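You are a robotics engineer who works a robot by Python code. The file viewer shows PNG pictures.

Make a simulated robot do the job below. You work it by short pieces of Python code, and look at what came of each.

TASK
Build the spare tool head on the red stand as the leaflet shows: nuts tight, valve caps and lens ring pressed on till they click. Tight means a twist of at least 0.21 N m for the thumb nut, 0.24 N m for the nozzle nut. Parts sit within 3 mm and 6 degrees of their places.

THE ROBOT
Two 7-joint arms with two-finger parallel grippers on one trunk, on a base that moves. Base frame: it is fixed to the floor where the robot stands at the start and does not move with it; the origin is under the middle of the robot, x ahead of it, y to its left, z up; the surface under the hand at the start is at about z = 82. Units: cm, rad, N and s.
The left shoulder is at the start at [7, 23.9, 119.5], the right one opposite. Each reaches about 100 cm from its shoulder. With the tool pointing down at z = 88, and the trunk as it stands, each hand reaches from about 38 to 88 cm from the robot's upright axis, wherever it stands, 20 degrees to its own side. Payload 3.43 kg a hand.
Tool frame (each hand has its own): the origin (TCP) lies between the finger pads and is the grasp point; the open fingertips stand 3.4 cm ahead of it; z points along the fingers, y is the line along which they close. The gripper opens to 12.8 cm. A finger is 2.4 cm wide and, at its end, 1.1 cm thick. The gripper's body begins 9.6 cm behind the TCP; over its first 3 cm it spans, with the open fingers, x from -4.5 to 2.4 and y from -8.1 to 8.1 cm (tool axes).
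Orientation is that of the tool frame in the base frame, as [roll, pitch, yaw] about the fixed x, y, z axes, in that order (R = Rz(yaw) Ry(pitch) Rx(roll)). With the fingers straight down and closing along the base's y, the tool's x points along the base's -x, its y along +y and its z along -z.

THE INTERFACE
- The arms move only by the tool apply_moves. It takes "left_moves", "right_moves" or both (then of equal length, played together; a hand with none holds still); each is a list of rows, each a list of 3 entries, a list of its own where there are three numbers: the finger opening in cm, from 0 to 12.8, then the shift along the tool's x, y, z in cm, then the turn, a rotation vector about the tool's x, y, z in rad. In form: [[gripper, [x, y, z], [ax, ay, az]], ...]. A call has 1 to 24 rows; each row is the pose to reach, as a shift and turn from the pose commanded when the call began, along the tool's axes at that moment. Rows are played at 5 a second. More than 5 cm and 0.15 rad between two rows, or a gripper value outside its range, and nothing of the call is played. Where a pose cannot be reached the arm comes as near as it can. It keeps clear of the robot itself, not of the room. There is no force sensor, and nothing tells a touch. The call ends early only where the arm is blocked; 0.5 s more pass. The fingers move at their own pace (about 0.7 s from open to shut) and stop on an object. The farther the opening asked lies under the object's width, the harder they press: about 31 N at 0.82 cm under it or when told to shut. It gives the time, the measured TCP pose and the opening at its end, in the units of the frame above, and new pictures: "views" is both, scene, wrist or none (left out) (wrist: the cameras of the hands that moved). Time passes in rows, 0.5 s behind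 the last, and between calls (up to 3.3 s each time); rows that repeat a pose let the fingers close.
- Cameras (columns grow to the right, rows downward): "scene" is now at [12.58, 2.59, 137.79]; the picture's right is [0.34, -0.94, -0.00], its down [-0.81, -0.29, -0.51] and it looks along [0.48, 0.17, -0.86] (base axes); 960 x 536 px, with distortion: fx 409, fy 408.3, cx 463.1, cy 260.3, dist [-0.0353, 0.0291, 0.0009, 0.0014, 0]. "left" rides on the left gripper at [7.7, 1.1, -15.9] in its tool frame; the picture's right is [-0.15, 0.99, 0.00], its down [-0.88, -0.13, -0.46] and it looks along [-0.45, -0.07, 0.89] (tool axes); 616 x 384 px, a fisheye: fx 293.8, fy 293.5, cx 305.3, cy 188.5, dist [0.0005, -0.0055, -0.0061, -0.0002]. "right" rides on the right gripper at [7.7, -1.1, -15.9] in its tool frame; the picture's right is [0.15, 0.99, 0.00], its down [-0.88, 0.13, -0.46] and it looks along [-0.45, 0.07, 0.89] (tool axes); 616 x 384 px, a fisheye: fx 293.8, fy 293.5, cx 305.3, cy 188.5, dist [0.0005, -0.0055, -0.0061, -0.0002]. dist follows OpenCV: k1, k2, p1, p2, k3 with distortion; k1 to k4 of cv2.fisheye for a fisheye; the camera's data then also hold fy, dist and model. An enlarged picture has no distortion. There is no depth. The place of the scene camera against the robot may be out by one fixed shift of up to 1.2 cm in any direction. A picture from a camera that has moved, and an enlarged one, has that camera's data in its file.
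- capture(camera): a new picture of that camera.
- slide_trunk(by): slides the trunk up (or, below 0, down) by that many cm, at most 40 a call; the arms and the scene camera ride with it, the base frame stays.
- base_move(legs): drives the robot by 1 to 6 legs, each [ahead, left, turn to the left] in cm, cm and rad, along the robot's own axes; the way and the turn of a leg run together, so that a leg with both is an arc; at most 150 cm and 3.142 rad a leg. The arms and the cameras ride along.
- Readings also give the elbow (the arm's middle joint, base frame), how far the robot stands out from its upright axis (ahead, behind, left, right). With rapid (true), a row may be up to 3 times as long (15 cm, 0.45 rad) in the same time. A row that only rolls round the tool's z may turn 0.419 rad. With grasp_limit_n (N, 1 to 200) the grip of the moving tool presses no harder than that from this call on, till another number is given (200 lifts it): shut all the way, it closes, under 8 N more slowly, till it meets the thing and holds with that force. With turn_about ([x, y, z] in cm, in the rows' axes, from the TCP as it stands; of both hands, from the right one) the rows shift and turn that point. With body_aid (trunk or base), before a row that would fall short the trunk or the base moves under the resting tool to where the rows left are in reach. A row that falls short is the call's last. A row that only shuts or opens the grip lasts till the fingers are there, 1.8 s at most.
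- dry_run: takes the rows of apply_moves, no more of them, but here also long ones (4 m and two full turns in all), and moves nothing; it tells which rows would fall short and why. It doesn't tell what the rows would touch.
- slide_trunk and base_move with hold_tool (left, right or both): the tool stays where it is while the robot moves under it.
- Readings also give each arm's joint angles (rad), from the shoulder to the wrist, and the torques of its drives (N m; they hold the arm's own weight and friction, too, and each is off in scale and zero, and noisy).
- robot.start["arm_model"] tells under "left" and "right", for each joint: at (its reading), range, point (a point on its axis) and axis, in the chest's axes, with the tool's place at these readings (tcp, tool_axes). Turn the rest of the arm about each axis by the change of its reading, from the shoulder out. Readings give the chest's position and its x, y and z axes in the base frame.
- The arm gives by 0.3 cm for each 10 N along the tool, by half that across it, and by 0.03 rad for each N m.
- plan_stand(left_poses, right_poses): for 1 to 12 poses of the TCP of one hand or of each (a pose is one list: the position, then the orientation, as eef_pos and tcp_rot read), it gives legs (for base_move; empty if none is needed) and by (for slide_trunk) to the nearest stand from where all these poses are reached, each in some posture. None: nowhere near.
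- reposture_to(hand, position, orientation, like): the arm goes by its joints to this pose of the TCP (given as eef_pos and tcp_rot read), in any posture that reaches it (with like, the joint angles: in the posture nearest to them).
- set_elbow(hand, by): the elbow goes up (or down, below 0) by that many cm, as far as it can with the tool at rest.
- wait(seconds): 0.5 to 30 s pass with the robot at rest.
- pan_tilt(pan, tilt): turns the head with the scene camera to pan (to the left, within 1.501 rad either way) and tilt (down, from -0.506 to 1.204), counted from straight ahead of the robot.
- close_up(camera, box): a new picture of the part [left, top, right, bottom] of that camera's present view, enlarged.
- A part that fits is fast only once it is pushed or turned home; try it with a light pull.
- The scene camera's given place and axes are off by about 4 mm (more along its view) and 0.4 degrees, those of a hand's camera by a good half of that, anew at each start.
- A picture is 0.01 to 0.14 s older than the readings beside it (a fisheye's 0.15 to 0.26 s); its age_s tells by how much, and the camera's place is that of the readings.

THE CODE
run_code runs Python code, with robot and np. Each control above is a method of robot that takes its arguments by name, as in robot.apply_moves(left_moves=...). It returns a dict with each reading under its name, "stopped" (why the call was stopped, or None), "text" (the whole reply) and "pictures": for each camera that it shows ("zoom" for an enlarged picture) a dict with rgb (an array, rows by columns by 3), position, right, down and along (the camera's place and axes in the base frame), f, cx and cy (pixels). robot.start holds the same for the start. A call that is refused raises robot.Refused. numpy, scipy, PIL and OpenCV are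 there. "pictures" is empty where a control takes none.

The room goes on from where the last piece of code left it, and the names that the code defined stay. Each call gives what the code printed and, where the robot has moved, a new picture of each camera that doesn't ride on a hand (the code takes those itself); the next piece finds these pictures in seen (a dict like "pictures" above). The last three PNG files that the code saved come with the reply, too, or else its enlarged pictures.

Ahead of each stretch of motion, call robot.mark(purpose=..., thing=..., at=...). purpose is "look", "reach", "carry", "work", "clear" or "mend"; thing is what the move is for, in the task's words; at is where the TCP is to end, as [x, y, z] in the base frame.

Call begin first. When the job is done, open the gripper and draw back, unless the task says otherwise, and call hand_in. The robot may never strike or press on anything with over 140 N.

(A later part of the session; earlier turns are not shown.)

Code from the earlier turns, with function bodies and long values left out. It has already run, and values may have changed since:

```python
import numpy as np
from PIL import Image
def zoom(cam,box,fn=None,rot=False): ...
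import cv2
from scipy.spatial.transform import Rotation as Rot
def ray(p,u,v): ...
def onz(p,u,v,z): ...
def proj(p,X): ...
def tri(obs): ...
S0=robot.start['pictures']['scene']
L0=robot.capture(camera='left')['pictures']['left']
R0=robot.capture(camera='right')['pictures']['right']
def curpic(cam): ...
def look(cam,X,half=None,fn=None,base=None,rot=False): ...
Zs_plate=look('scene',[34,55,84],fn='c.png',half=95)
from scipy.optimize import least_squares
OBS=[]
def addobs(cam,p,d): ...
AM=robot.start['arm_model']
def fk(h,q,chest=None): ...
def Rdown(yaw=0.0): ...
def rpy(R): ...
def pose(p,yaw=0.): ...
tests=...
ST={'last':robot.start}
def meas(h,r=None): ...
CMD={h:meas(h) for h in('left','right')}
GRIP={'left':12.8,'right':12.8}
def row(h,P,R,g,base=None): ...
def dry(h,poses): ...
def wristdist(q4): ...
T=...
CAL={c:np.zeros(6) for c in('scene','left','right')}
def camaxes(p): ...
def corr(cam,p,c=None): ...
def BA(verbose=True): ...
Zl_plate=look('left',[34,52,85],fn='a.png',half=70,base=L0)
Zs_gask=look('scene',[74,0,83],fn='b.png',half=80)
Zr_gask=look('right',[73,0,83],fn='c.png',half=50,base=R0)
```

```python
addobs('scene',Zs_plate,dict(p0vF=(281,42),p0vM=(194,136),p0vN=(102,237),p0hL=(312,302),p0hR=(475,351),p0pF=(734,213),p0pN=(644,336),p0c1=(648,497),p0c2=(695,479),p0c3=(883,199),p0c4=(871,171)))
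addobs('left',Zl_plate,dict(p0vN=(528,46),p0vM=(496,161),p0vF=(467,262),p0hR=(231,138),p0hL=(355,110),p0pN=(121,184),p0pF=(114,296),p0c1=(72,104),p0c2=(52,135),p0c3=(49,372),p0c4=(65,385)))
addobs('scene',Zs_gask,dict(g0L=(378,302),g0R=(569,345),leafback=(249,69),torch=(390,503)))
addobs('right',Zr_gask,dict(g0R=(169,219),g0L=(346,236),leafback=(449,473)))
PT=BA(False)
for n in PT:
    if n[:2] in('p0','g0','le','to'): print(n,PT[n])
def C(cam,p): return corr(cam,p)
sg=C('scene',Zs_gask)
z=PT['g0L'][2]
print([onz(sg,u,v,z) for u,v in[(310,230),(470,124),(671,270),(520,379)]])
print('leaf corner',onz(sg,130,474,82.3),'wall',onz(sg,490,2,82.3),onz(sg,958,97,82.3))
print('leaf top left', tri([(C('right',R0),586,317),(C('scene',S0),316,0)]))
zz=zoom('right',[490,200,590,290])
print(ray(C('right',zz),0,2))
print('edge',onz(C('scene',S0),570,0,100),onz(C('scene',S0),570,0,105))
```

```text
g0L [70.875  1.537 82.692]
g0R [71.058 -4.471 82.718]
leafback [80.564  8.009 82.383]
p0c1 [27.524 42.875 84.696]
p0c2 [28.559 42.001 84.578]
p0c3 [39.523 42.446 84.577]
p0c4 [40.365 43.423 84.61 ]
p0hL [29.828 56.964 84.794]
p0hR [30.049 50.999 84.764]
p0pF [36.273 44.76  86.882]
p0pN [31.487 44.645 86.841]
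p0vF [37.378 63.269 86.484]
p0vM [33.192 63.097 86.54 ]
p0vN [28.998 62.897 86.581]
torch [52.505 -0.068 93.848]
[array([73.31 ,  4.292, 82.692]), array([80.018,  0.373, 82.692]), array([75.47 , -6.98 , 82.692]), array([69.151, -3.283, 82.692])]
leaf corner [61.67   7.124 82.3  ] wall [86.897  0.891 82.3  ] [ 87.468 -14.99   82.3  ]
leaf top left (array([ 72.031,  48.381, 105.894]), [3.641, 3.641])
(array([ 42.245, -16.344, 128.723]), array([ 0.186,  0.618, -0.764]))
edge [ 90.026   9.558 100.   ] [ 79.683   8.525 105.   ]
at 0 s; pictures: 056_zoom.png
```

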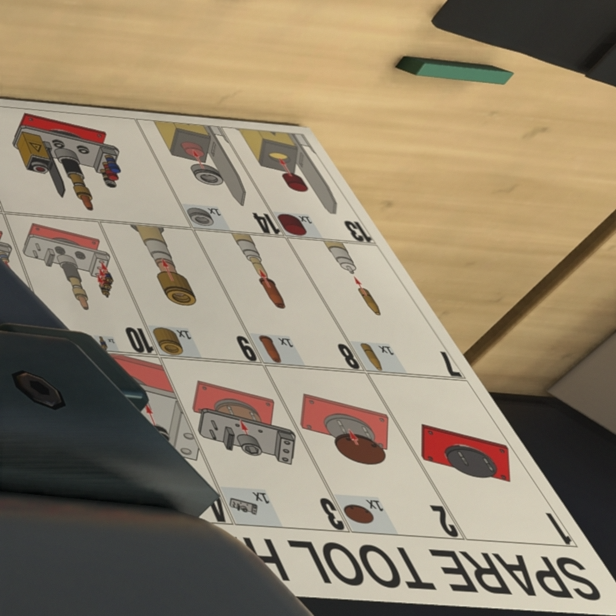

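```python
from scipy.spatial.transform import Slerp
def plan(h,wps,vmax=4.0,wmax=0.14,acc=0.4,blend=3.0,start=None):
    """wps: list of (P,R,g); returns list of (P,R,g) rows"""
    P0,R0_=start or CMD[h]
    Ps=[np.array(P0,float)]+[np.array(w[0],float) for w in wps]
    Rs=[R0_]+[w[1] for w in wps]; Gs=[GRIP[h]]+[w[2] for w in wps]
    n=len(wps); sl=Slerp(np.arange(n+1),Rot.from_matrix(np.array(Rs)))
    ts=np.linspace(0,n,n*200+1)
    PP=np.stack([np.interp(ts,np.arange(n+1),[p[k] for p in Ps]) for k in range(3)],1)
    for i in range(1,n):
        la=np.linalg.norm(Ps[i]-Ps[i-1]); lb=np.linalg.norm(Ps[i+1]-Ps[i])
        if min(la,lb)<1e-3: continue
        b=min(blend,la/2,lb/2); fa=b/la; fb=b/lb
        A=Ps[i]+(Ps[i-1]-Ps[i])*fa; B=Ps[i]+(Ps[i+1]-Ps[i])*fb
        m=(ts>i-fa)&(ts<i+fb); u=np.where(ts[m]<i,(ts[m]-(i-fa))/fa/2,0.5+(ts[m]-i)/fb/2)[:,None]
        PP[m]=(1-u)**2*A+2*u*(1-u)*Ps[i]+u*u*B
    RR=sl(ts); GG=np.interp(ts,np.arange(n+1),Gs)
    dc=np.maximum(np.linalg.norm(np.diff(PP,axis=0),axis=1)/vmax,(RR[:-1].inv()*RR[1:]).magnitude()/wmax)+1e-9
    s=np.concatenate([[0],np.cumsum(dc)]); L=s[-1]
    N=1
    while True:
        k=np.arange(1,N+1); v=np.minimum(1,np.minimum(k*acc,(N+1-k)*acc))
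        if v.sum()>=L-1e-6: break
        N+=1
    sk=np.cumsum(v)/v.sum()*L
    out=[]
    for x in sk:
        t=min(np.interp(x,s,ts),n)
        out.append((np.array([np.interp(t,ts,PP[:,k]) for k in range(3)]),sl([t]).as_matrix()[0],float(np.interp(t,ts,GG))))
    out[-1]=(Ps[-1],Rs[-1],Gs[-1])
    return out
def yawof(R): return np.degrees(np.arctan2(-R[1,0],-R[0,0]))
def report(r,hs):
    for h in hs:
        P,R=meas(h,r); d=P-CMD[h][0]; a=Rot.from_matrix(R@CMD[h][1].T).as_rotvec()
        print(h,'t',r['time'],'pos',P,'yaw %.1f'%yawof(R),'err',d,'aerr(mrad)',a*1000,'w',r[h+'_width'],'\n   q',r[h+'_joint angles'],'tau',r[h+'_joint torques'],'elbow',r[h+'_elbow'],'chest',r['chest position'])
    if r['stopped']: print('STOPPED',r['stopped'],'\n',r['text'])
def play(left=None,right=None,quiet=False,**kw):
    seq={h:list(s) for h,s in(('left',left),('right',right)) if s}
    N=max(len(s) for s in seq.values())
    for h in seq: seq[h]+= [seq[h][-1]]*(N-len(seq[h]))
    nch=int(np.ceil(N/24)); sz=int(np.ceil(N/nch))
    for i in range(0,N,sz):
        args={h+'_moves':[row(h,*w) for w in s[i:i+sz]] for h,s in seq.items()}
        r=robot.apply_moves(**args,**kw); ST['last']=r
        for h,s in seq.items():
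            w=s[i:i+sz][-1]; CMD[h]=(np.array(w[0],float),w[1]); GRIP[h]=w[2]
        if r['stopped'] or 'short' in r['text']:
            print('!!',r['text']); report(r,seq); raise RuntimeError('stopped')
    if not quiet: report(r,seq)
    return r
def check(h,rows):
    idx=np.unique(np.linspace(0,len(rows)-1,min(24,len(rows))).round().astype(int))
    return dry(h,[(rows[i][0],rows[i][1]) for i in idx])
def mark(p,t,at): robot.mark(purpose=p,thing=t,at=[float(round(x,2)) for x in at])
D=np.radians
boss=onz(C('scene',Zs_plate),470,131,87.2); print(boss, tri([(C('scene',Zs_plate),470,131),(C('left',Zl_plate),305,258)]))
rows=plan('left',[([36.5,54,99],Rdown(D(92)),8.0)])
print(len(rows),check('left',rows))
```

```text
[36.038 54.229 87.2  ] (array([36.007, 54.171, 87.262]), [0.005, 0.005])
14 every row is in reach
at 0 s; pictures: scene
```

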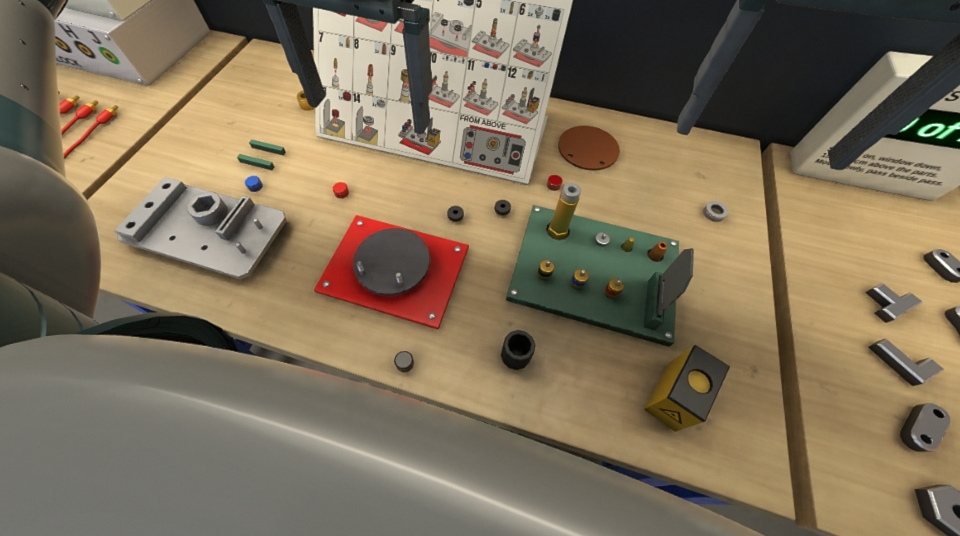

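```python
objs=dict(gasket=[74.4,-1.3,82.5],nut1=[50.4,16.8,83],nut2=[54.4,9.8,83],torch=[52.5,0,88],hold=[52.8,-7,85],elec=[53,-11,85],nozz=[53.1,-15.5,85],vK=[43.5,0,86],vB=[43.7,-4.9,86],vR=[43.9,-9.9,86],shield=[45,-15.5,88],sleeve=[32,0.5,84],laser=[33,-21,85],ring=[66,-24,83],lens=[63,3,83],redcap=[48.5,37.5,83],bluecap=[45,53,83],blkcap=[25,15,83],nn=[67,56,84],stand=[38,22,85],plate=[34,53,85])
Z0={}
for n,X in objs.items():
    for cam,b in(('scene',S0),('left',L0),('right',R0)):
        u,v=proj(b,X)[0]; H,W=b['rgb'].shape[:2]
        if 0<u<W and 0<v<H:
            try: Z0[n,cam]=look(cam,X,half=80 if cam=='scene' else 32,base=b)
            except robot.Refused as e: print(n,cam,e)
mark('reach','plate',[36.0,54.2,99])
rows=plan('left',[([36.0,54.2,99],Rdown(D(92)),8.0)])
r=play(left=rows)
mark('look','leaflet',[36.0,54.2,99])
r=robot.pan_tilt(pan=0.346,tilt=0.85); ST['last']=r; print(r['text'])
S1=r['pictures']['scene']
zoom('scene',[300,20,600,190],'a.png')
L1=curpic('left'); Image.fromarray(L1['rgb']).save('l.png')
```

```text
left t 4.3 pos [35.97 54.05 98.99] yaw 91.9 err [-0.03 -0.15 -0.01] aerr(mrad) [-5.085  2.422 -2.117] w 8.02 
   q [1.393, 1.707, -1.302, 2.187, -1.496, 1.63, -1.052] tau [4.05, 4.39, 10.25, -0.48, 0.19, -0.05, -0.06] elbow [4.51, 66.59, 120.66] chest [0.37, 0.17, 119.21]
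time: 5.5
left_eef_pos: [35.98, 54.05, 98.99]
left_tcp_rot: [3.139, -0.005, -1.538]
left_width: 8.02
left_joint angles: [1.393, 1.707, -1.302, 2.187, -1.496, 1.63, -1.052]
left_joint torques: [3.81, 4.79, 10.05, -0.87, 0.15, -0.17, -0.13]
left_elbow: [4.51, 66.59, 120.66]
right_eef_pos: [49.92, -15.36, 112.89]
right_tcp_rot: [-3.14, -0.001, -3.141]
right_width: 12.8
right_joint angles: [1.689, 0.62, -1.21, 2.021, -1.285, 1.909, -1.674]
right_joint torques: [19.46, -1.45, 2.6, -1.79, 0.0, 0.2, -0.19]
right_elbow: [43.56, -46.05, 124.69]
trunk travel left (down, up): [-67.5, 26.5]
robot x, y, heading: [0.01, -0.21, 0.001]
stands out: [54.5, 29.9, 74.2, 54.0]
chest position: [0.37, 0.17, 119.21]
chest axes: [[1.0, 0.0, -0.0029], [0.0, 1.0, -0.0013], [0.0029, 0.0013, 1.0]]
head pan, tilt: [0.346, 0.848]
at 5 s; pictures: scene, a.png, l.png
```

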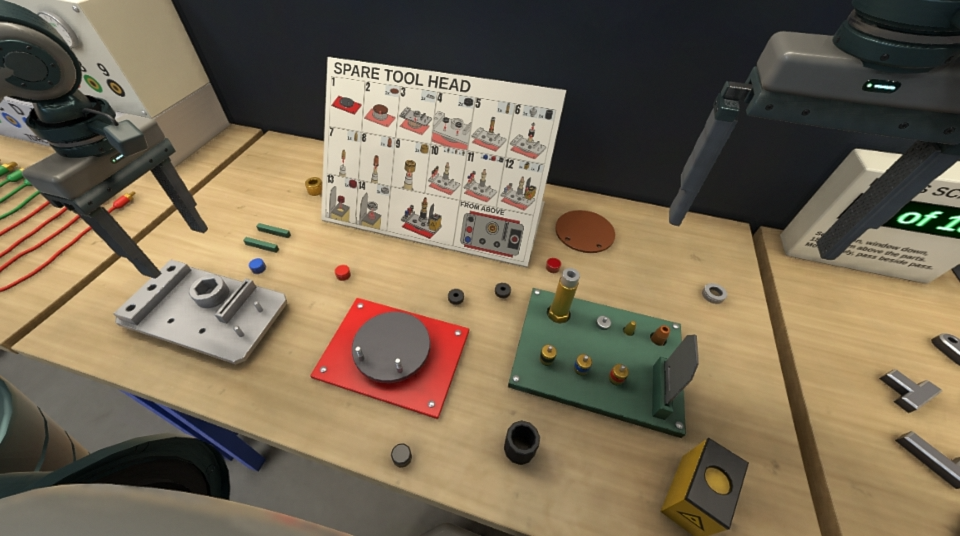

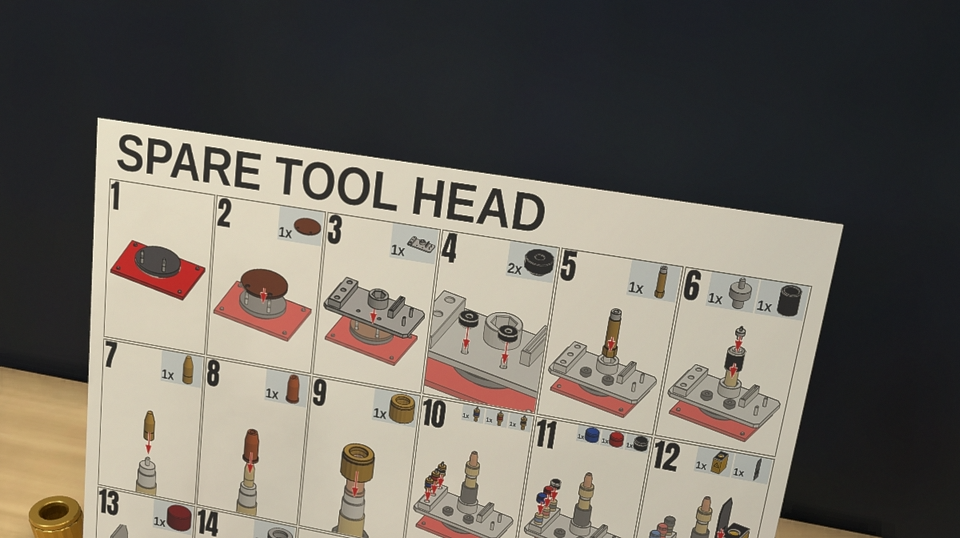

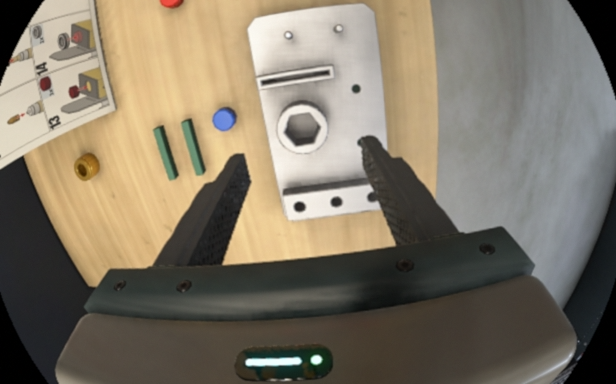

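```python
zoom('scene',[320,70,480,160],'a.png')
zoom('scene',[420,90,580,180],'b.png')
zoom('scene',[315,125,475,215],'c.png')
```

```text
at 5 s; pictures: a.png, b.png, c.png
```

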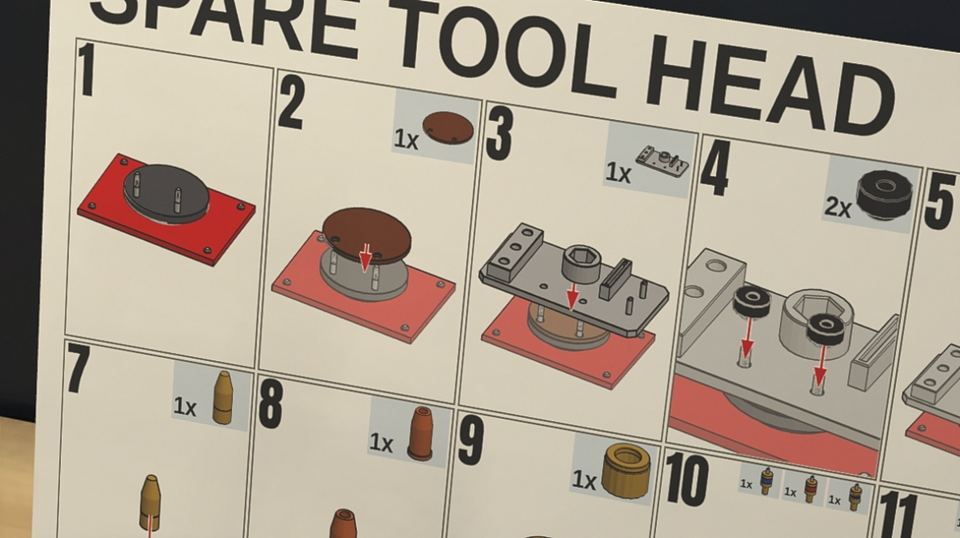

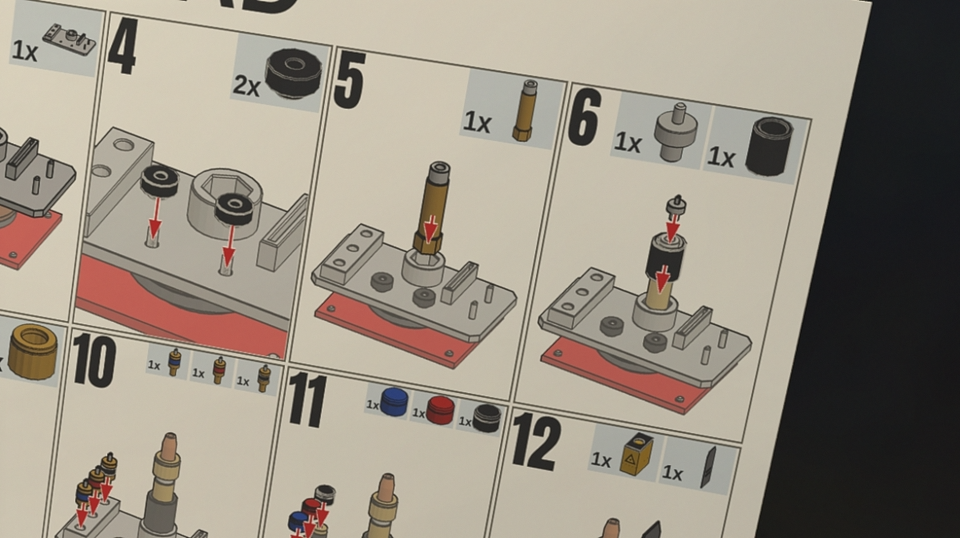

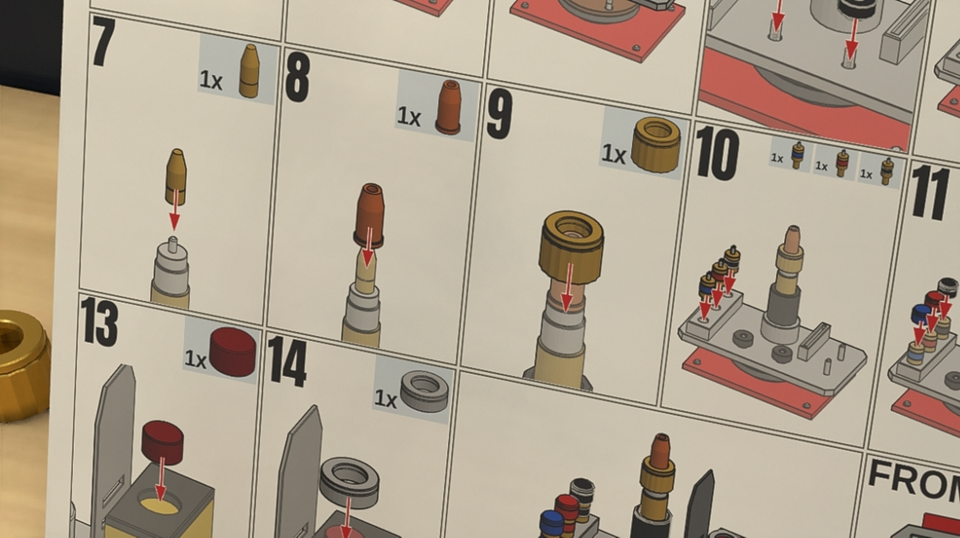

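```python
p=zoom('scene',[410,135,570,225]); Image.fromarray(p['rgb']).crop((60,40,800,460)).resize((1480,840),Image.LANCZOS).save('a.png')
p=zoom('scene',[315,165,475,255]); Image.fromarray(p['rgb']).crop((20,40,860,480)).resize((1680,880),Image.LANCZOS).save('b.png')
p=zoom('scene',[420,90,580,180]); Image.fromarray(p['rgb']).crop((280,40,860,420)).resize((1450,950),Image.LANCZOS).save('c.png')
```

```text
at 5 s; pictures: a.png, b.png, c.png
```

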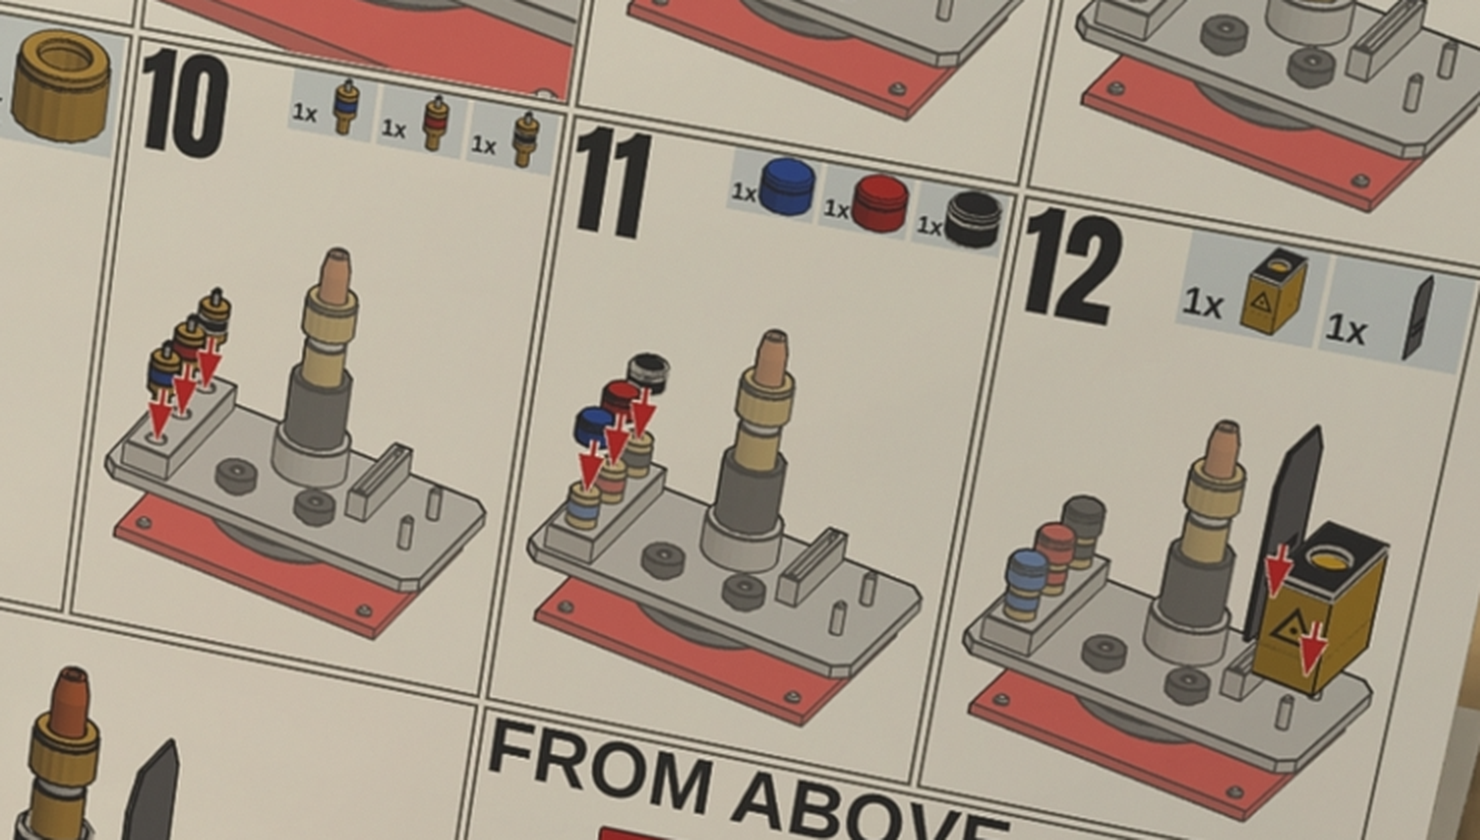

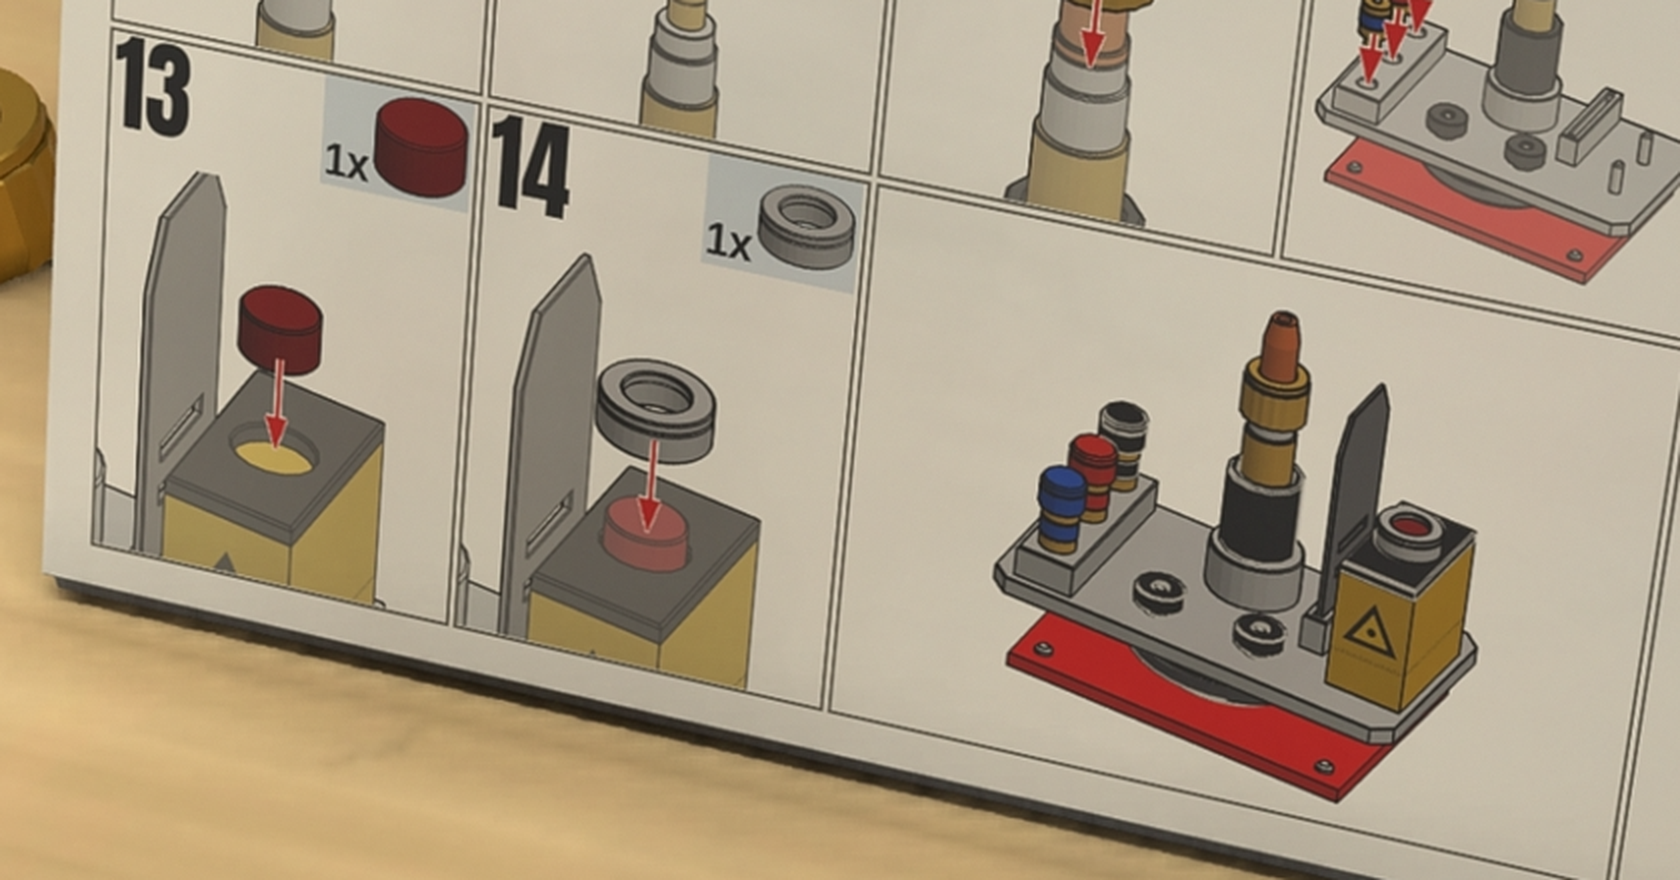

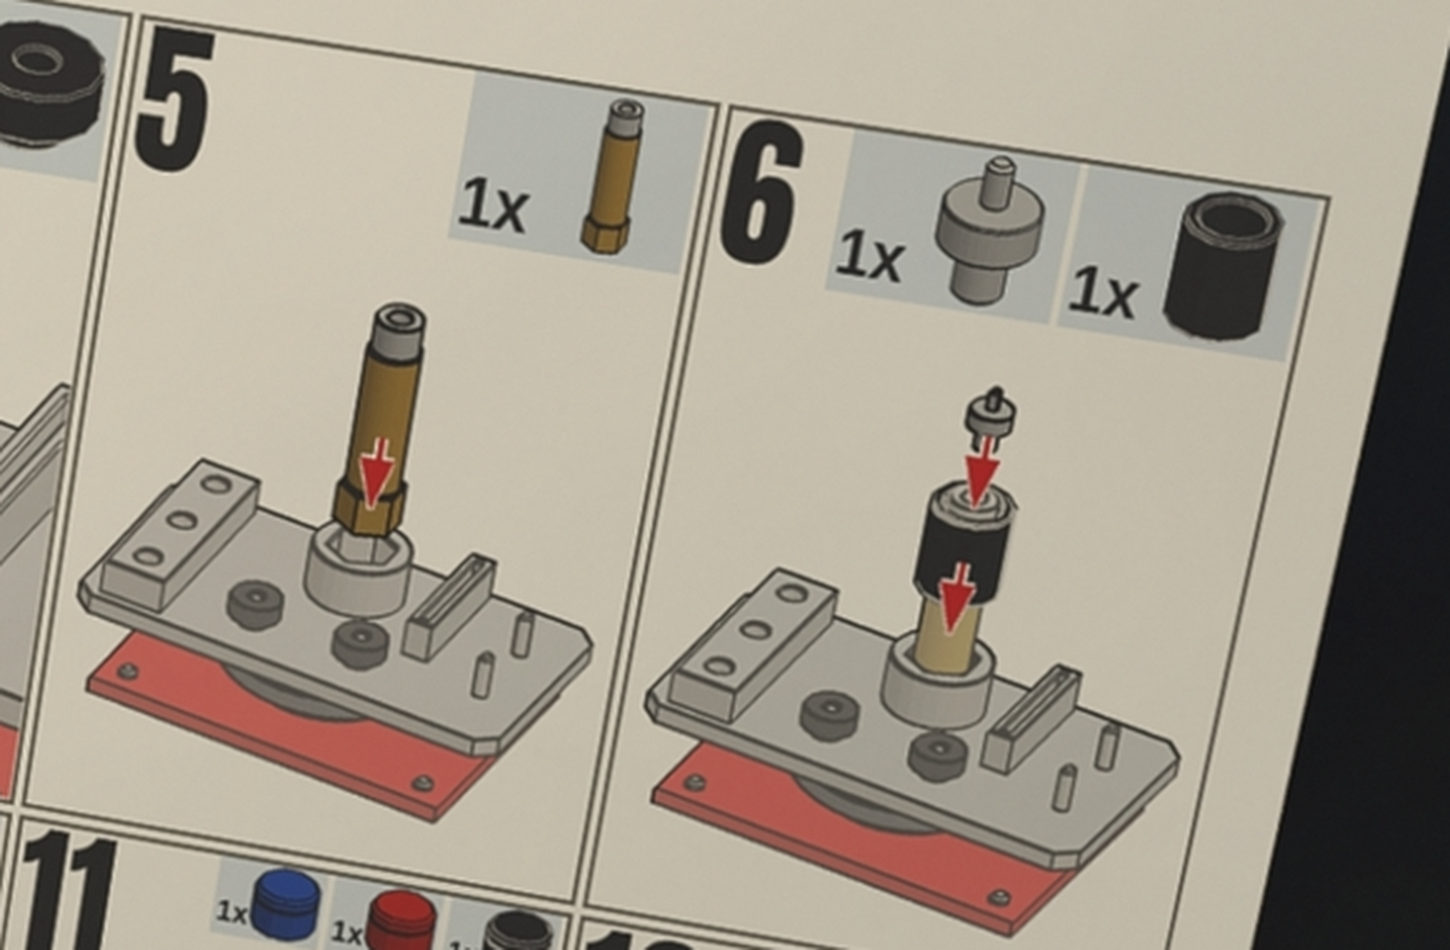

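```python
P,R=meas('left')
Zl1_tip=look('left',P+R@[0,0,3.4],half=88,fn='a.png',base=L1)
Zl1_plate=look('left',[33,49,85.5],half=80,fn='b.png',base=L1)
Zs1_hand=look('scene',P+[0,0,5],half=160,fn='c.png',base=S1)
```

```text
at 5 s; pictures: a.png, b.png, c.png
```

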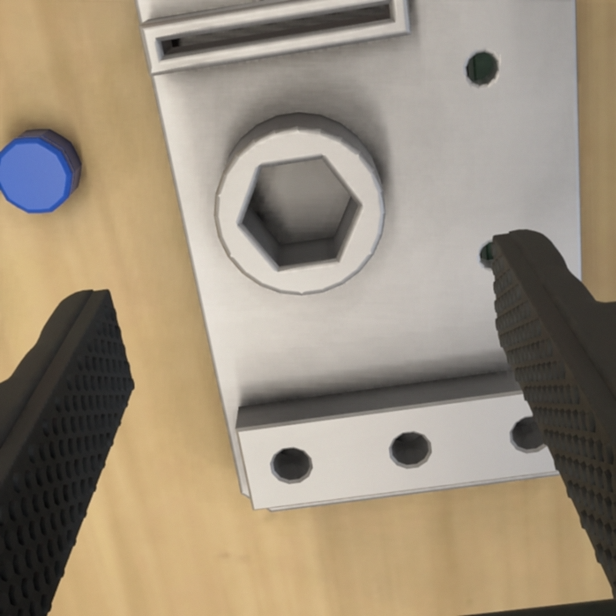

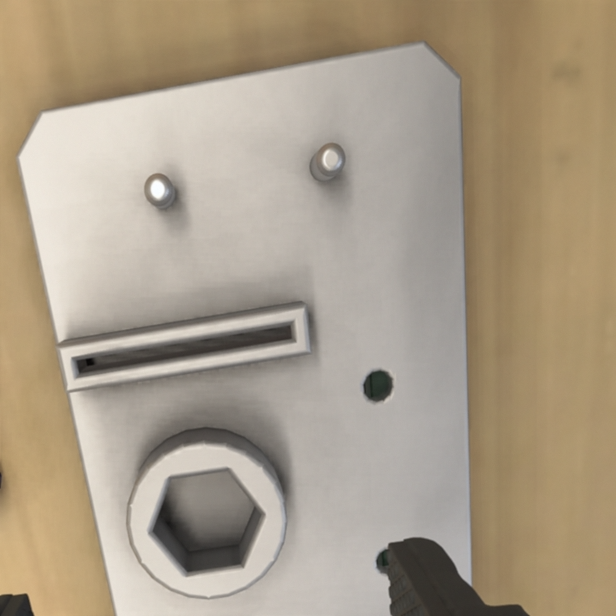

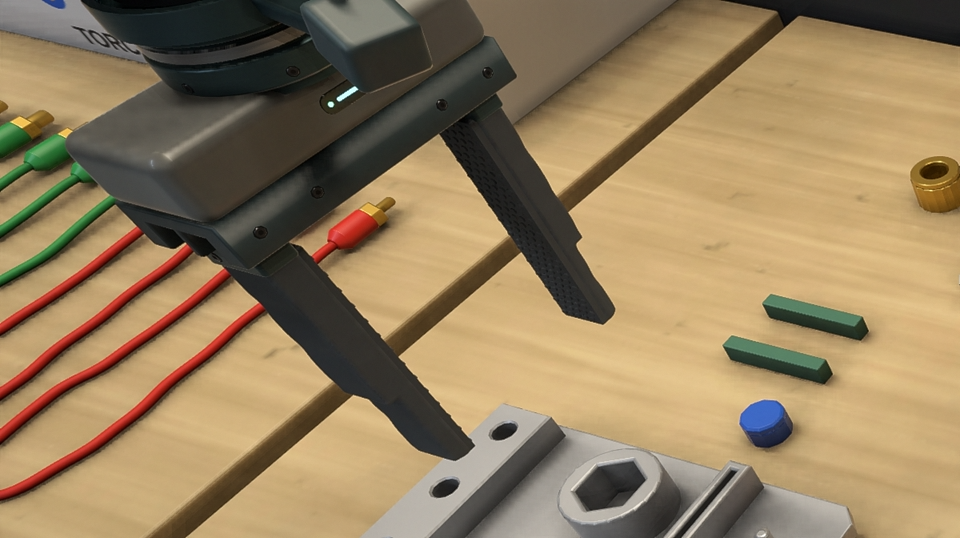

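```python
def skey(cam,p): return (cam,)+tuple(np.round(p['position'],2))+tuple(np.round(p['along'],3))
STN={}   # per-station small corrections (world shift, world rotation)
SHIFT=np.zeros(3)
def corr2(cam,p,c,st,sh):
    Cm=camaxes(p); q=dict(p)
    pos=np.array(p['position'],float)+Cm@c[:3]+st[:3]+(sh if cam=='scene' else 0)
    C2=Rot.from_rotvec(st[3:]).as_matrix()@Cm@Rot.from_rotvec(c[3:]).as_matrix()
    q['position']=pos; q['right'],q['down'],q['along']=C2[:,0],C2[:,1],C2[:,2]
    return q
def findst(cam,p):
    best=None
    for k in STN:
        if k[0]==cam and np.linalg.norm(np.array(k[1:4])-p['position'])<0.025 and np.linalg.norm(np.array(k[4:7])-p['along'])<0.0015: return k
    return None
def C(cam,p,usest=True):
    k=findst(cam,p) if usest else None
    return corr2(cam,p,CAL[cam],STN[k] if k else np.zeros(6),SHIFT)
SIGP,SIGA=0.03,0.001
def BA(verbose=True,show=None):
    global SHIFT,PT
    for o in OBS:
        if findst(o[0],o[1]) is None: STN[skey(o[0],o[1])]=np.zeros(6)
    keys=list(STN); ki=np.array([keys.index(findst(o[0],o[1])) for o in OBS])
    alln=sorted(set(o[2] for o in OBS)); names=[];X0=[]
    for n in alln:
        os_=[o for o in OBS if o[2]==n]; ps=np.array([o[1]['position'] for o in os_])
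        if np.ptp(ps,axis=0).max()>6:
            names.append(n); X0.append(tri([(C(o[0],o[1]),o[3],o[4]) for o in os_])[0])
    sel=[i for i,o in enumerate(OBS) if o[2] in names]; ob=[OBS[i] for i in sel]; ki=ki[sel]
    cams=['scene','left','right']; ci=np.array([cams.index(o[0]) for o in ob]); ni=np.array([names.index(o[2]) for o in ob])
    CM=np.array([camaxes(o[1]) for o in ob]); PO=np.array([o[1]['position'] for o in ob],float)
    DC=np.array([camaxes(o[1]).T@ray(o[1],o[3],o[4])[1] for o in ob])
    sig=np.array([[.25,.25,.4,.005,.005,.005],[.15,.15,.2,.003,.003,.003],[.15,.15,.2,.003,.003,.003]])
    nk=len(keys); ssig=np.array([[SIGP]*3+[SIGA]*3]*nk)
    def un(x): return x[:18].reshape(3,6),x[18:21],x[21:21+6*nk].reshape(nk,6),x[21+6*nk:].reshape(-1,3)
    def res(x):
        cal,sh,st,X=un(x)
        o=PO+np.einsum('nij,nj->ni',CM,cal[ci,:3])+st[ki,:3]+(ci==0)[:,None]*sh
        d=Rot.from_rotvec(st[ki,3:]).apply(np.einsum('nij,nj->ni',CM,Rot.from_rotvec(cal[ci,3:]).apply(DC)))
        w=X[ni]-o; e=w-d*(w*d).sum(1)[:,None]
        return np.concatenate([(e/0.02).ravel(),(cal/sig).ravel(),sh/0.6,(st/ssig).ravel()])
    x0=np.concatenate([np.concatenate([CAL[c] for c in cams]),SHIFT,np.array([STN[k] for k in keys]).ravel(),np.array(X0).ravel()])
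    s=least_squares(res,x0,loss='soft_l1',f_scale=1.5,x_scale='jac')
    cal,sh,st,X=un(s.x); SHIFT=sh.copy()
    for i,c in enumerate(cams): CAL[c]=cal[i].copy()
    for i,k in enumerate(keys): STN[k]=st[i].copy()
    PT=dict(zip(names,X))
    rr=np.linalg.norm(res(s.x)[:3*len(ob)].reshape(-1,3),axis=1)*0.02
    if verbose:
        for c in cams: print(c,CAL[c][:3],CAL[c][3:]*1000)
        print('shift',SHIFT,'rms',np.sqrt((rr**2).mean()))
        for k in keys[-6:]: print('  ',k[0],np.array(k[1:4]),STN[k][:3],STN[k][3:]*1000)
        for n in names:
            r_=[float(round(r,2)) for r,o in zip(rr,ob) if o[2]==n]
            if show is None or any(n.startswith(s_) for s_ in show) or max(r_)>0.06: print(n,PT[n],r_)
    return PT
addobs('left',Zl1_plate,dict(p0pF=(159,188),p0pN=(331,159),p0hR=(378,385),p0c1=(461,80),p0c2=(426,42),p0c3=(42,112),p0c4=(19,158),p0boss=(207,521)))
addobs('left',Zl1_tip,dict(p0vF=(292,465),p0vM=(410,449),p0hR=(482,68),p0boss=(300,212)))
addobs('scene',Zs_plate,dict(p0boss=(470,131)))
addobs('left',Zl_plate,dict(p0boss=(305,258)))
PT=BA()
def overlay(p,pts,fn=None,cam=None,circles=(),lines=(),up=1):
    q=C(cam,p) if cam else p
    im=cv2.resize(np.ascontiguousarray(p['rgb']),None,fx=up,fy=up,interpolation=cv2.INTER_CUBIC)
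    def px(X): return ((proj(q,X)+0.5)*up-0.5)
    for n,X in (pts.items() if isinstance(pts,dict) else enumerate(pts)):
        u,v=px(X)[0]
        if abs(u)<5000 and abs(v)<5000:
            cv2.drawMarker(im,(int(round(u)),int(round(v))),(0,255,255),cv2.MARKER_CROSS,9,1)
            if isinstance(n,str): cv2.putText(im,n,(int(u)+6,int(v)-6),0,0.4,(0,255,255),1)
    for c in circles:
        X,r=c[0],c[1]; col=c[2] if len(c)>2 else (0,255,0); A=c[3] if len(c)>3 else np.eye(3)
        t=np.linspace(0,2*np.pi,49); uv=px(np.array(X)+r*np.stack([np.cos(t),np.sin(t),0*t],1)@A.T)
        cv2.polylines(im,[np.round(uv*16).astype(np.int32)],False,col,1,cv2.LINE_AA,4)
    for l in lines:
        cv2.polylines(im,[np.round(px(l)*16).astype(np.int32)],False,(255,0,255),1,cv2.LINE_AA,4)
    if fn: Image.fromarray(im).save(fn)
    return im
Zs1_stand=look('scene',[40,22,84],half=100,base=S1); overlay(Zs1_stand,PT,'a.png','scene')
Zs1_rack=look('scene',[47,-6,85],half=135,base=S1); overlay(Zs1_rack,PT,'b.png','scene')
Zs1_plate=look('scene',[34,54,85],half=95,base=S1); overlay(Zs1_plate,PT,'c.png','scene')
```

```text
scene [ 0.054  0.116 -0.178] [-1.901  6.95  -0.287]
left [0.06  0.156 0.016] [ 0.934 -1.203 -2.149]
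right [0.023 0.049 0.164] [-2.64  -3.886  1.251]
shift [-0.793 -0.678  0.002] rms 0.018070676717351873
   scene [ 12.58   2.59 137.79] [-0.001 -0.001  0.   ] [-0.197  0.008 -0.095]
   left [ 37.9   26.73 124.32] [ 0.003 -0.002 -0.012] [-0.149  0.233 -0.813]
   right [ 42.18 -16.4  128.86] [ 0.003  0.001 -0.002] [-0.192 -0.29  -0.272]
   left [ 35.13  46.37 114.95] [-0.004  0.002  0.014] [ 0.102 -0.043  1.029]
elec [ 53.082 -11.142  86.082] [0.01, 0.01]
g0L [71.038  1.403 82.684] [0.02, 0.02]
g0R [71.209 -4.609 82.724] [0.01, 0.01]
hold [52.881 -7.129 85.697] [0.01, 0.01]
leafback [80.745  7.865 82.374] [0.02, 0.02]
nozz [ 53.223 -15.607  86.648] [0.02, 0.02]
nut1 [50.586 16.713 83.68 ] [0.01, 0.02, 0.02, 0.01]
nut2 [54.555  9.675 83.68 ] [0.02, 0.02]
p0boss [36.202 54.045 87.194] [0.01, 0.01, 0.02, 0.02]
p0c1 [27.696 42.879 84.506] [0.03, 0.03, 0.04]
p0c2 [28.719 41.918 84.517] [0.0, 0.04, 0.05]
p0c3 [39.688 42.348 84.516] [0.01, 0.02, 0.02]
p0c4 [40.565 43.373 84.473] [0.01, 0.01, 0.01]
p0hL [30.03  56.888 84.669] [0.01, 0.01]
p0hR [30.261 50.901 84.67 ] [0.03, 0.02, 0.03, 0.01]
p0pF [36.469 44.729 86.73 ] [0.02, 0.02, 0.01]
p0pN [31.685 44.585 86.727] [0.02, 0.01, 0.03]
p0vF [37.579 63.206 86.338] [0.02, 0.01, 0.02]
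p0vM [33.398 62.992 86.424] [0.01, 0.01, 0.01]
p0vN [29.205 62.818 86.447] [0.0, 0.0]
rFR [ 56.296 -18.086  84.117] [0.0, 0.0]
rNL [39.416  3.456 84.095] [0.01, 0.01]
rNR [ 40.2   -18.668  84.141] [0.0, 0.0]
sFL [43.533 30.949 83.174] [0.02, 0.01, 0.01]
sFR [44.165 13.993 83.212] [0.01, 0.02, 0.01, 0.05, 0.01]
sNL [31.581 30.514 83.226] [0.01, 0.01, 0.01]
sNR [32.16  13.574 83.24 ] [0.0, 0.0]
studL [34.184 25.106 88.186] [0.02, 0.01, 0.02]
studR [34.401 19.137 88.192] [0.01, 0.01, 0.0]
torch [52.638 -0.152 93.827] [0.01, 0.01]
vB [43.83  -4.99  87.868] [0.03, 0.03]
vK [43.649 -0.003 87.846] [0.0, 0.0]
vR [44.012 -9.974 87.916] [0.02, 0.02]
at 5 s; pictures: a.png, b.png, c.png
```

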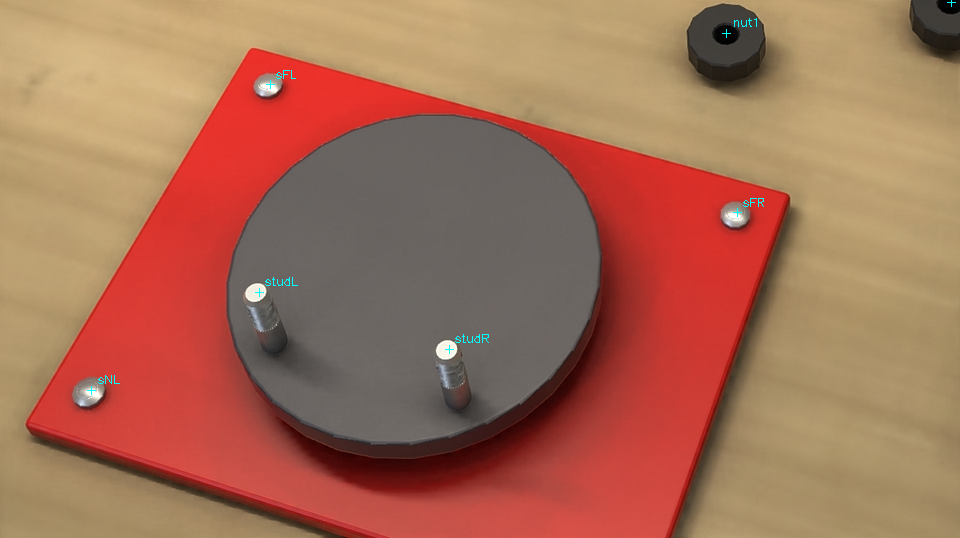

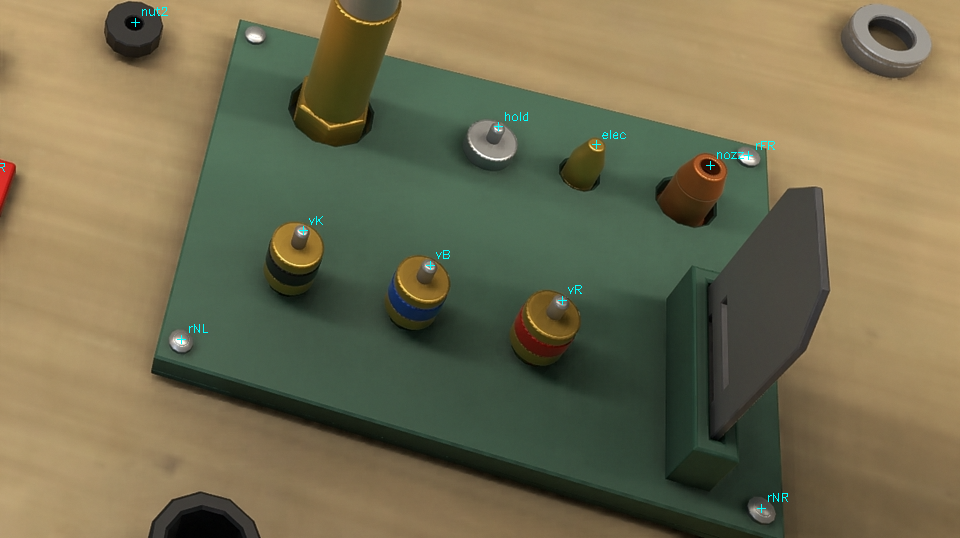

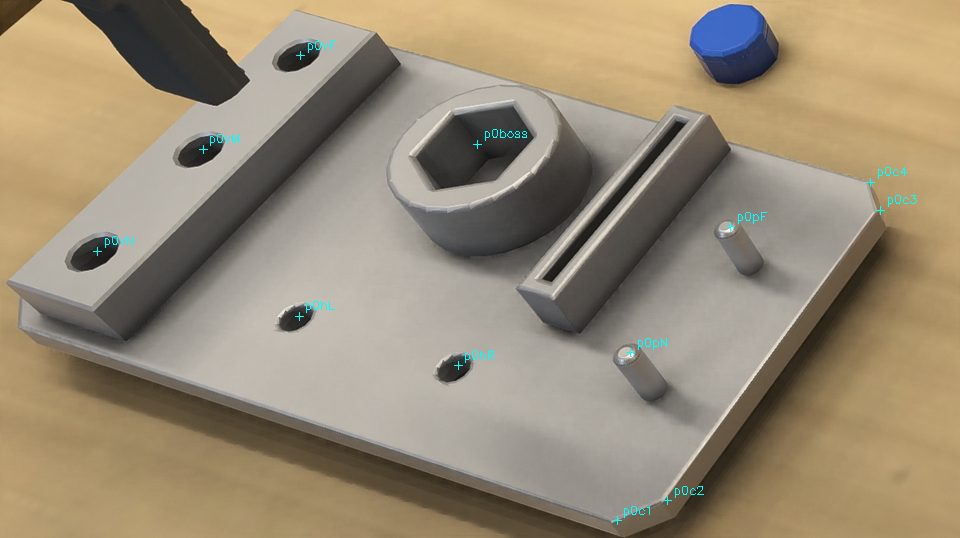

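```python
addobs('scene',Zs1_stand,dict(sFL=(268,85),sFR=(735,213),sNL=(88,392),studL=(256,293),studR=(446,350),nut1=(725,34)))
addobs('scene',Zs1_rack,dict(rNL=(181,341),rNR=(762,510),vK=(302,231),vB=(430,265),vR=(562,301),hold=(498,127),elec=(596,145),nozz=(710,166),rFR=(748,156),nut2=(134,22)))
addobs('scene',Zs1_plate,dict(p0vF=(297,55),p0vM=(199,149),p0vN=(92,251),p0hL=(295,316),p0hR=(454,367),p0pF=(726,228),p0pN=(626,353),p0boss=(474,145)))
PT=BA(show=['stud','g0'])
s1=C('scene',S1)
bl=onz(s1,322,221,82.4); br=onz(s1,528,265,82.4); print(bl,br)
e=(bl-br)/np.linalg.norm(bl-br)
def onplane(p,u,v,X,n):
    o,d=ray(p,u,v); return o+d*((np.array(X)-o)@n)/(d@n)
tl=onplane(s1,328,58,bl,e); print('top-left',tl,'top-right',tl+br-bl, proj(s1,tl+br-bl))
# fingertips in tool frame
P,R=meas('left'); q=C('left',Zl1_tip)
for u,v,y in[(108,290,-4.01),(134,386,-4.01),(493,238,4.01),(497,340,4.01)]:
    X=onplane(q,u,v,P+R@[0,0,3.4],R[:,2]); print(R.T@(X-P))
# disc height: stud base
q=C('scene',Zs1_stand)
def heightat(q,u,v,X):
    o,d=ray(q,u,v); t=((np.array(X[:2])-o[:2])@d[:2])/(d[:2]@d[:2]); return o+d*t
print(heightat(q,457,398,PT['studR']),heightat(q,272,341,PT['studL']))
Zs1_gask=look('scene',[74,0,83],half=80,base=S1)
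overlay(Zs1_gask,{k:PT[k] for k in('g0L','g0R')},'a.png','scene',circles=[([74.6,-1.45,82.7],5.7)])
overlay(Z0['gasket','right'],{k:PT[k] for k in('g0L','g0R')},'b.png','right',circles=[([74.6,-1.45,82.7],5.7)])
overlay(Zs1_stand,{},'c.png','scene',circles=[([37.8,22.25,85.2],5.7)])
```

```text
scene [ 0.057  0.535 -0.202] [-1.192  6.648 -0.256]
left [0.057 0.157 0.027] [ 1.124 -1.121 -2.017]
right [0.027 0.051 0.176] [-2.649 -3.726  1.09 ]
shift [-0.428 -0.583  0.138] rms 0.017993807800246106
   scene [ 12.58   2.59 137.79] [-0.016  0.006  0.018] [-0.141  0.294 -0.055]
   left [ 37.9   26.73 124.32] [ 0.002 -0.003 -0.012] [-0.119  0.211 -0.762]
   right [ 42.18 -16.4  128.86] [ 0.003  0.002 -0.002] [-0.192 -0.29  -0.253]
   left [ 35.13  46.37 114.95] [-0.005  0.003  0.014] [ 0.064 -0.059  0.957]
   scene [ 13.59   3.12 138.95] [ 0.015 -0.007 -0.017] [-0.033 -0.307 -0.063]
g0L [71.041  1.419 82.674] [0.02, 0.02]
g0R [71.217 -4.593 82.707] [0.01, 0.01]
studL [34.184 25.109 88.184] [0.03, 0.01, 0.02, 0.01]
studR [34.401 19.143 88.189] [0.01, 0.0, 0.0, 0.01]
[59.563 48.665 82.4  ] [62.198  7.015 82.4  ]
top-left [ 74.779  49.628 108.323] top-right [ 77.413   7.978 108.323] [[564.824  89.093]]
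[ 1.153 -4.209  3.4  ]
[-1.196 -4.176  3.4  ]
[1.125 4.133 3.4  ]
[-1.234  4.09   3.4  ]
[34.381 19.169 85.211] [34.134 25.156 85.322]
at 5 s; pictures: a.png, b.png, c.png
```

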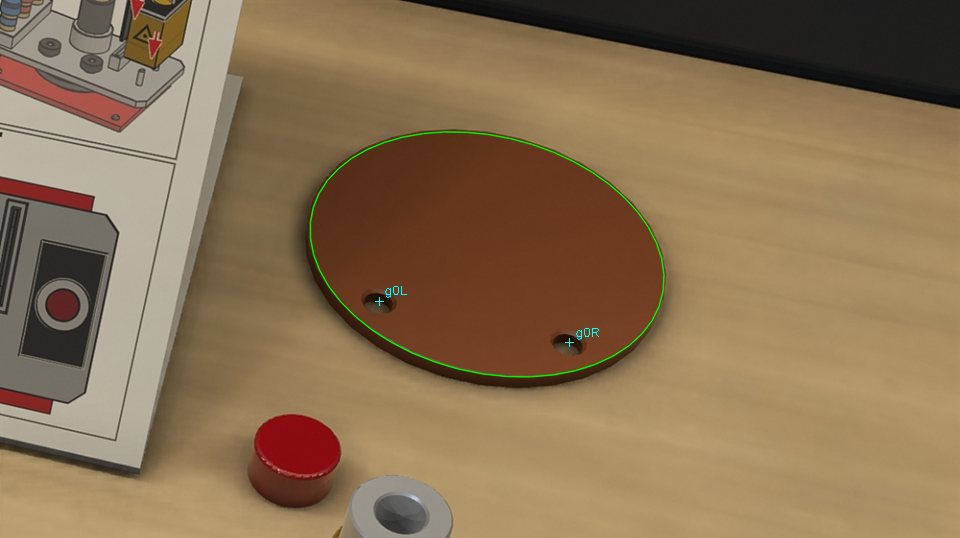

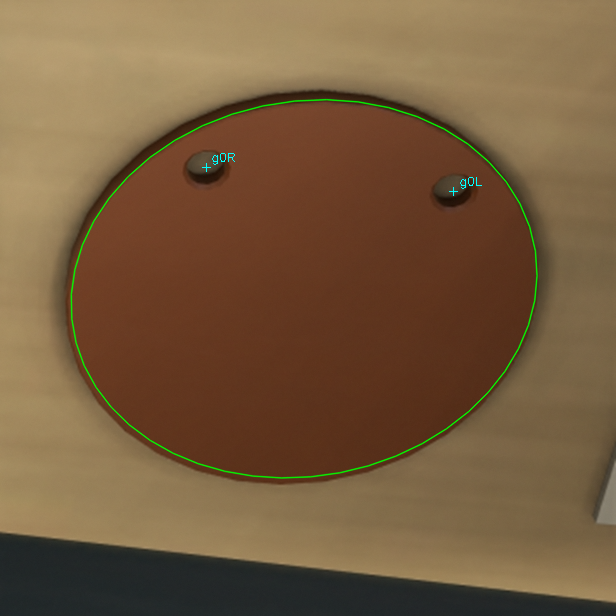

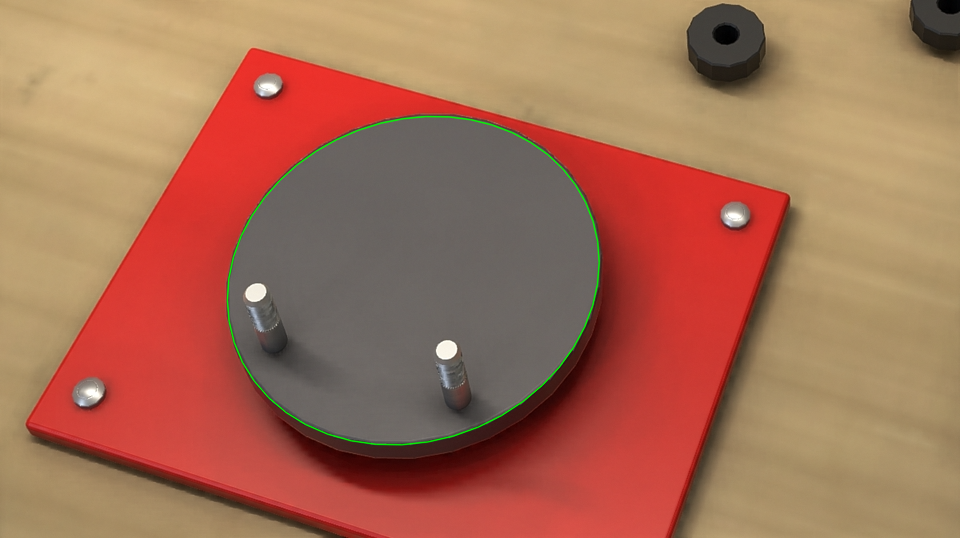

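```python
mark('reach','gasket',[74.6,-1.5,85.75])
rows=plan('right',[([72,-5.5,97],Rdown(D(2)),12.8),([74.6,-1.55,90.5],Rdown(D(2)),12.8)])
print(len(rows),check('right',rows))
r=play(right=rows)
R1=curpic('right'); Image.fromarray(R1['rgb']).save('r.png')
Zr1_g=look('right',[74.6,-1.5,82.7],half=100,base=R1)
overlay(Zr1_g,{k:PT[k] for k in('g0L','g0R')},'a.png','right',circles=[([74.6,-1.48,82.7],5.76)])
look('scene',[74,0,93],half=160,fn='b.png')
```

```text
11 every row is in reach
right t 8.8 pos [74.53 -1.64 90.59] yaw 2.1 err [-0.07 -0.09  0.09] aerr(mrad) [0.521 2.02  1.685] w 12.8 
   q [1.501, 0.11, -1.587, 0.972, -1.616, 1.51, -2.313] tau [25.89, -1.76, 2.25, -0.33, 0.0, 0.2, -0.12] elbow [49.7, -25.38, 116.28] chest [0.49, 0.35, 119.54]
at 9 s; pictures: scene, r.png, a.png, b.png
```

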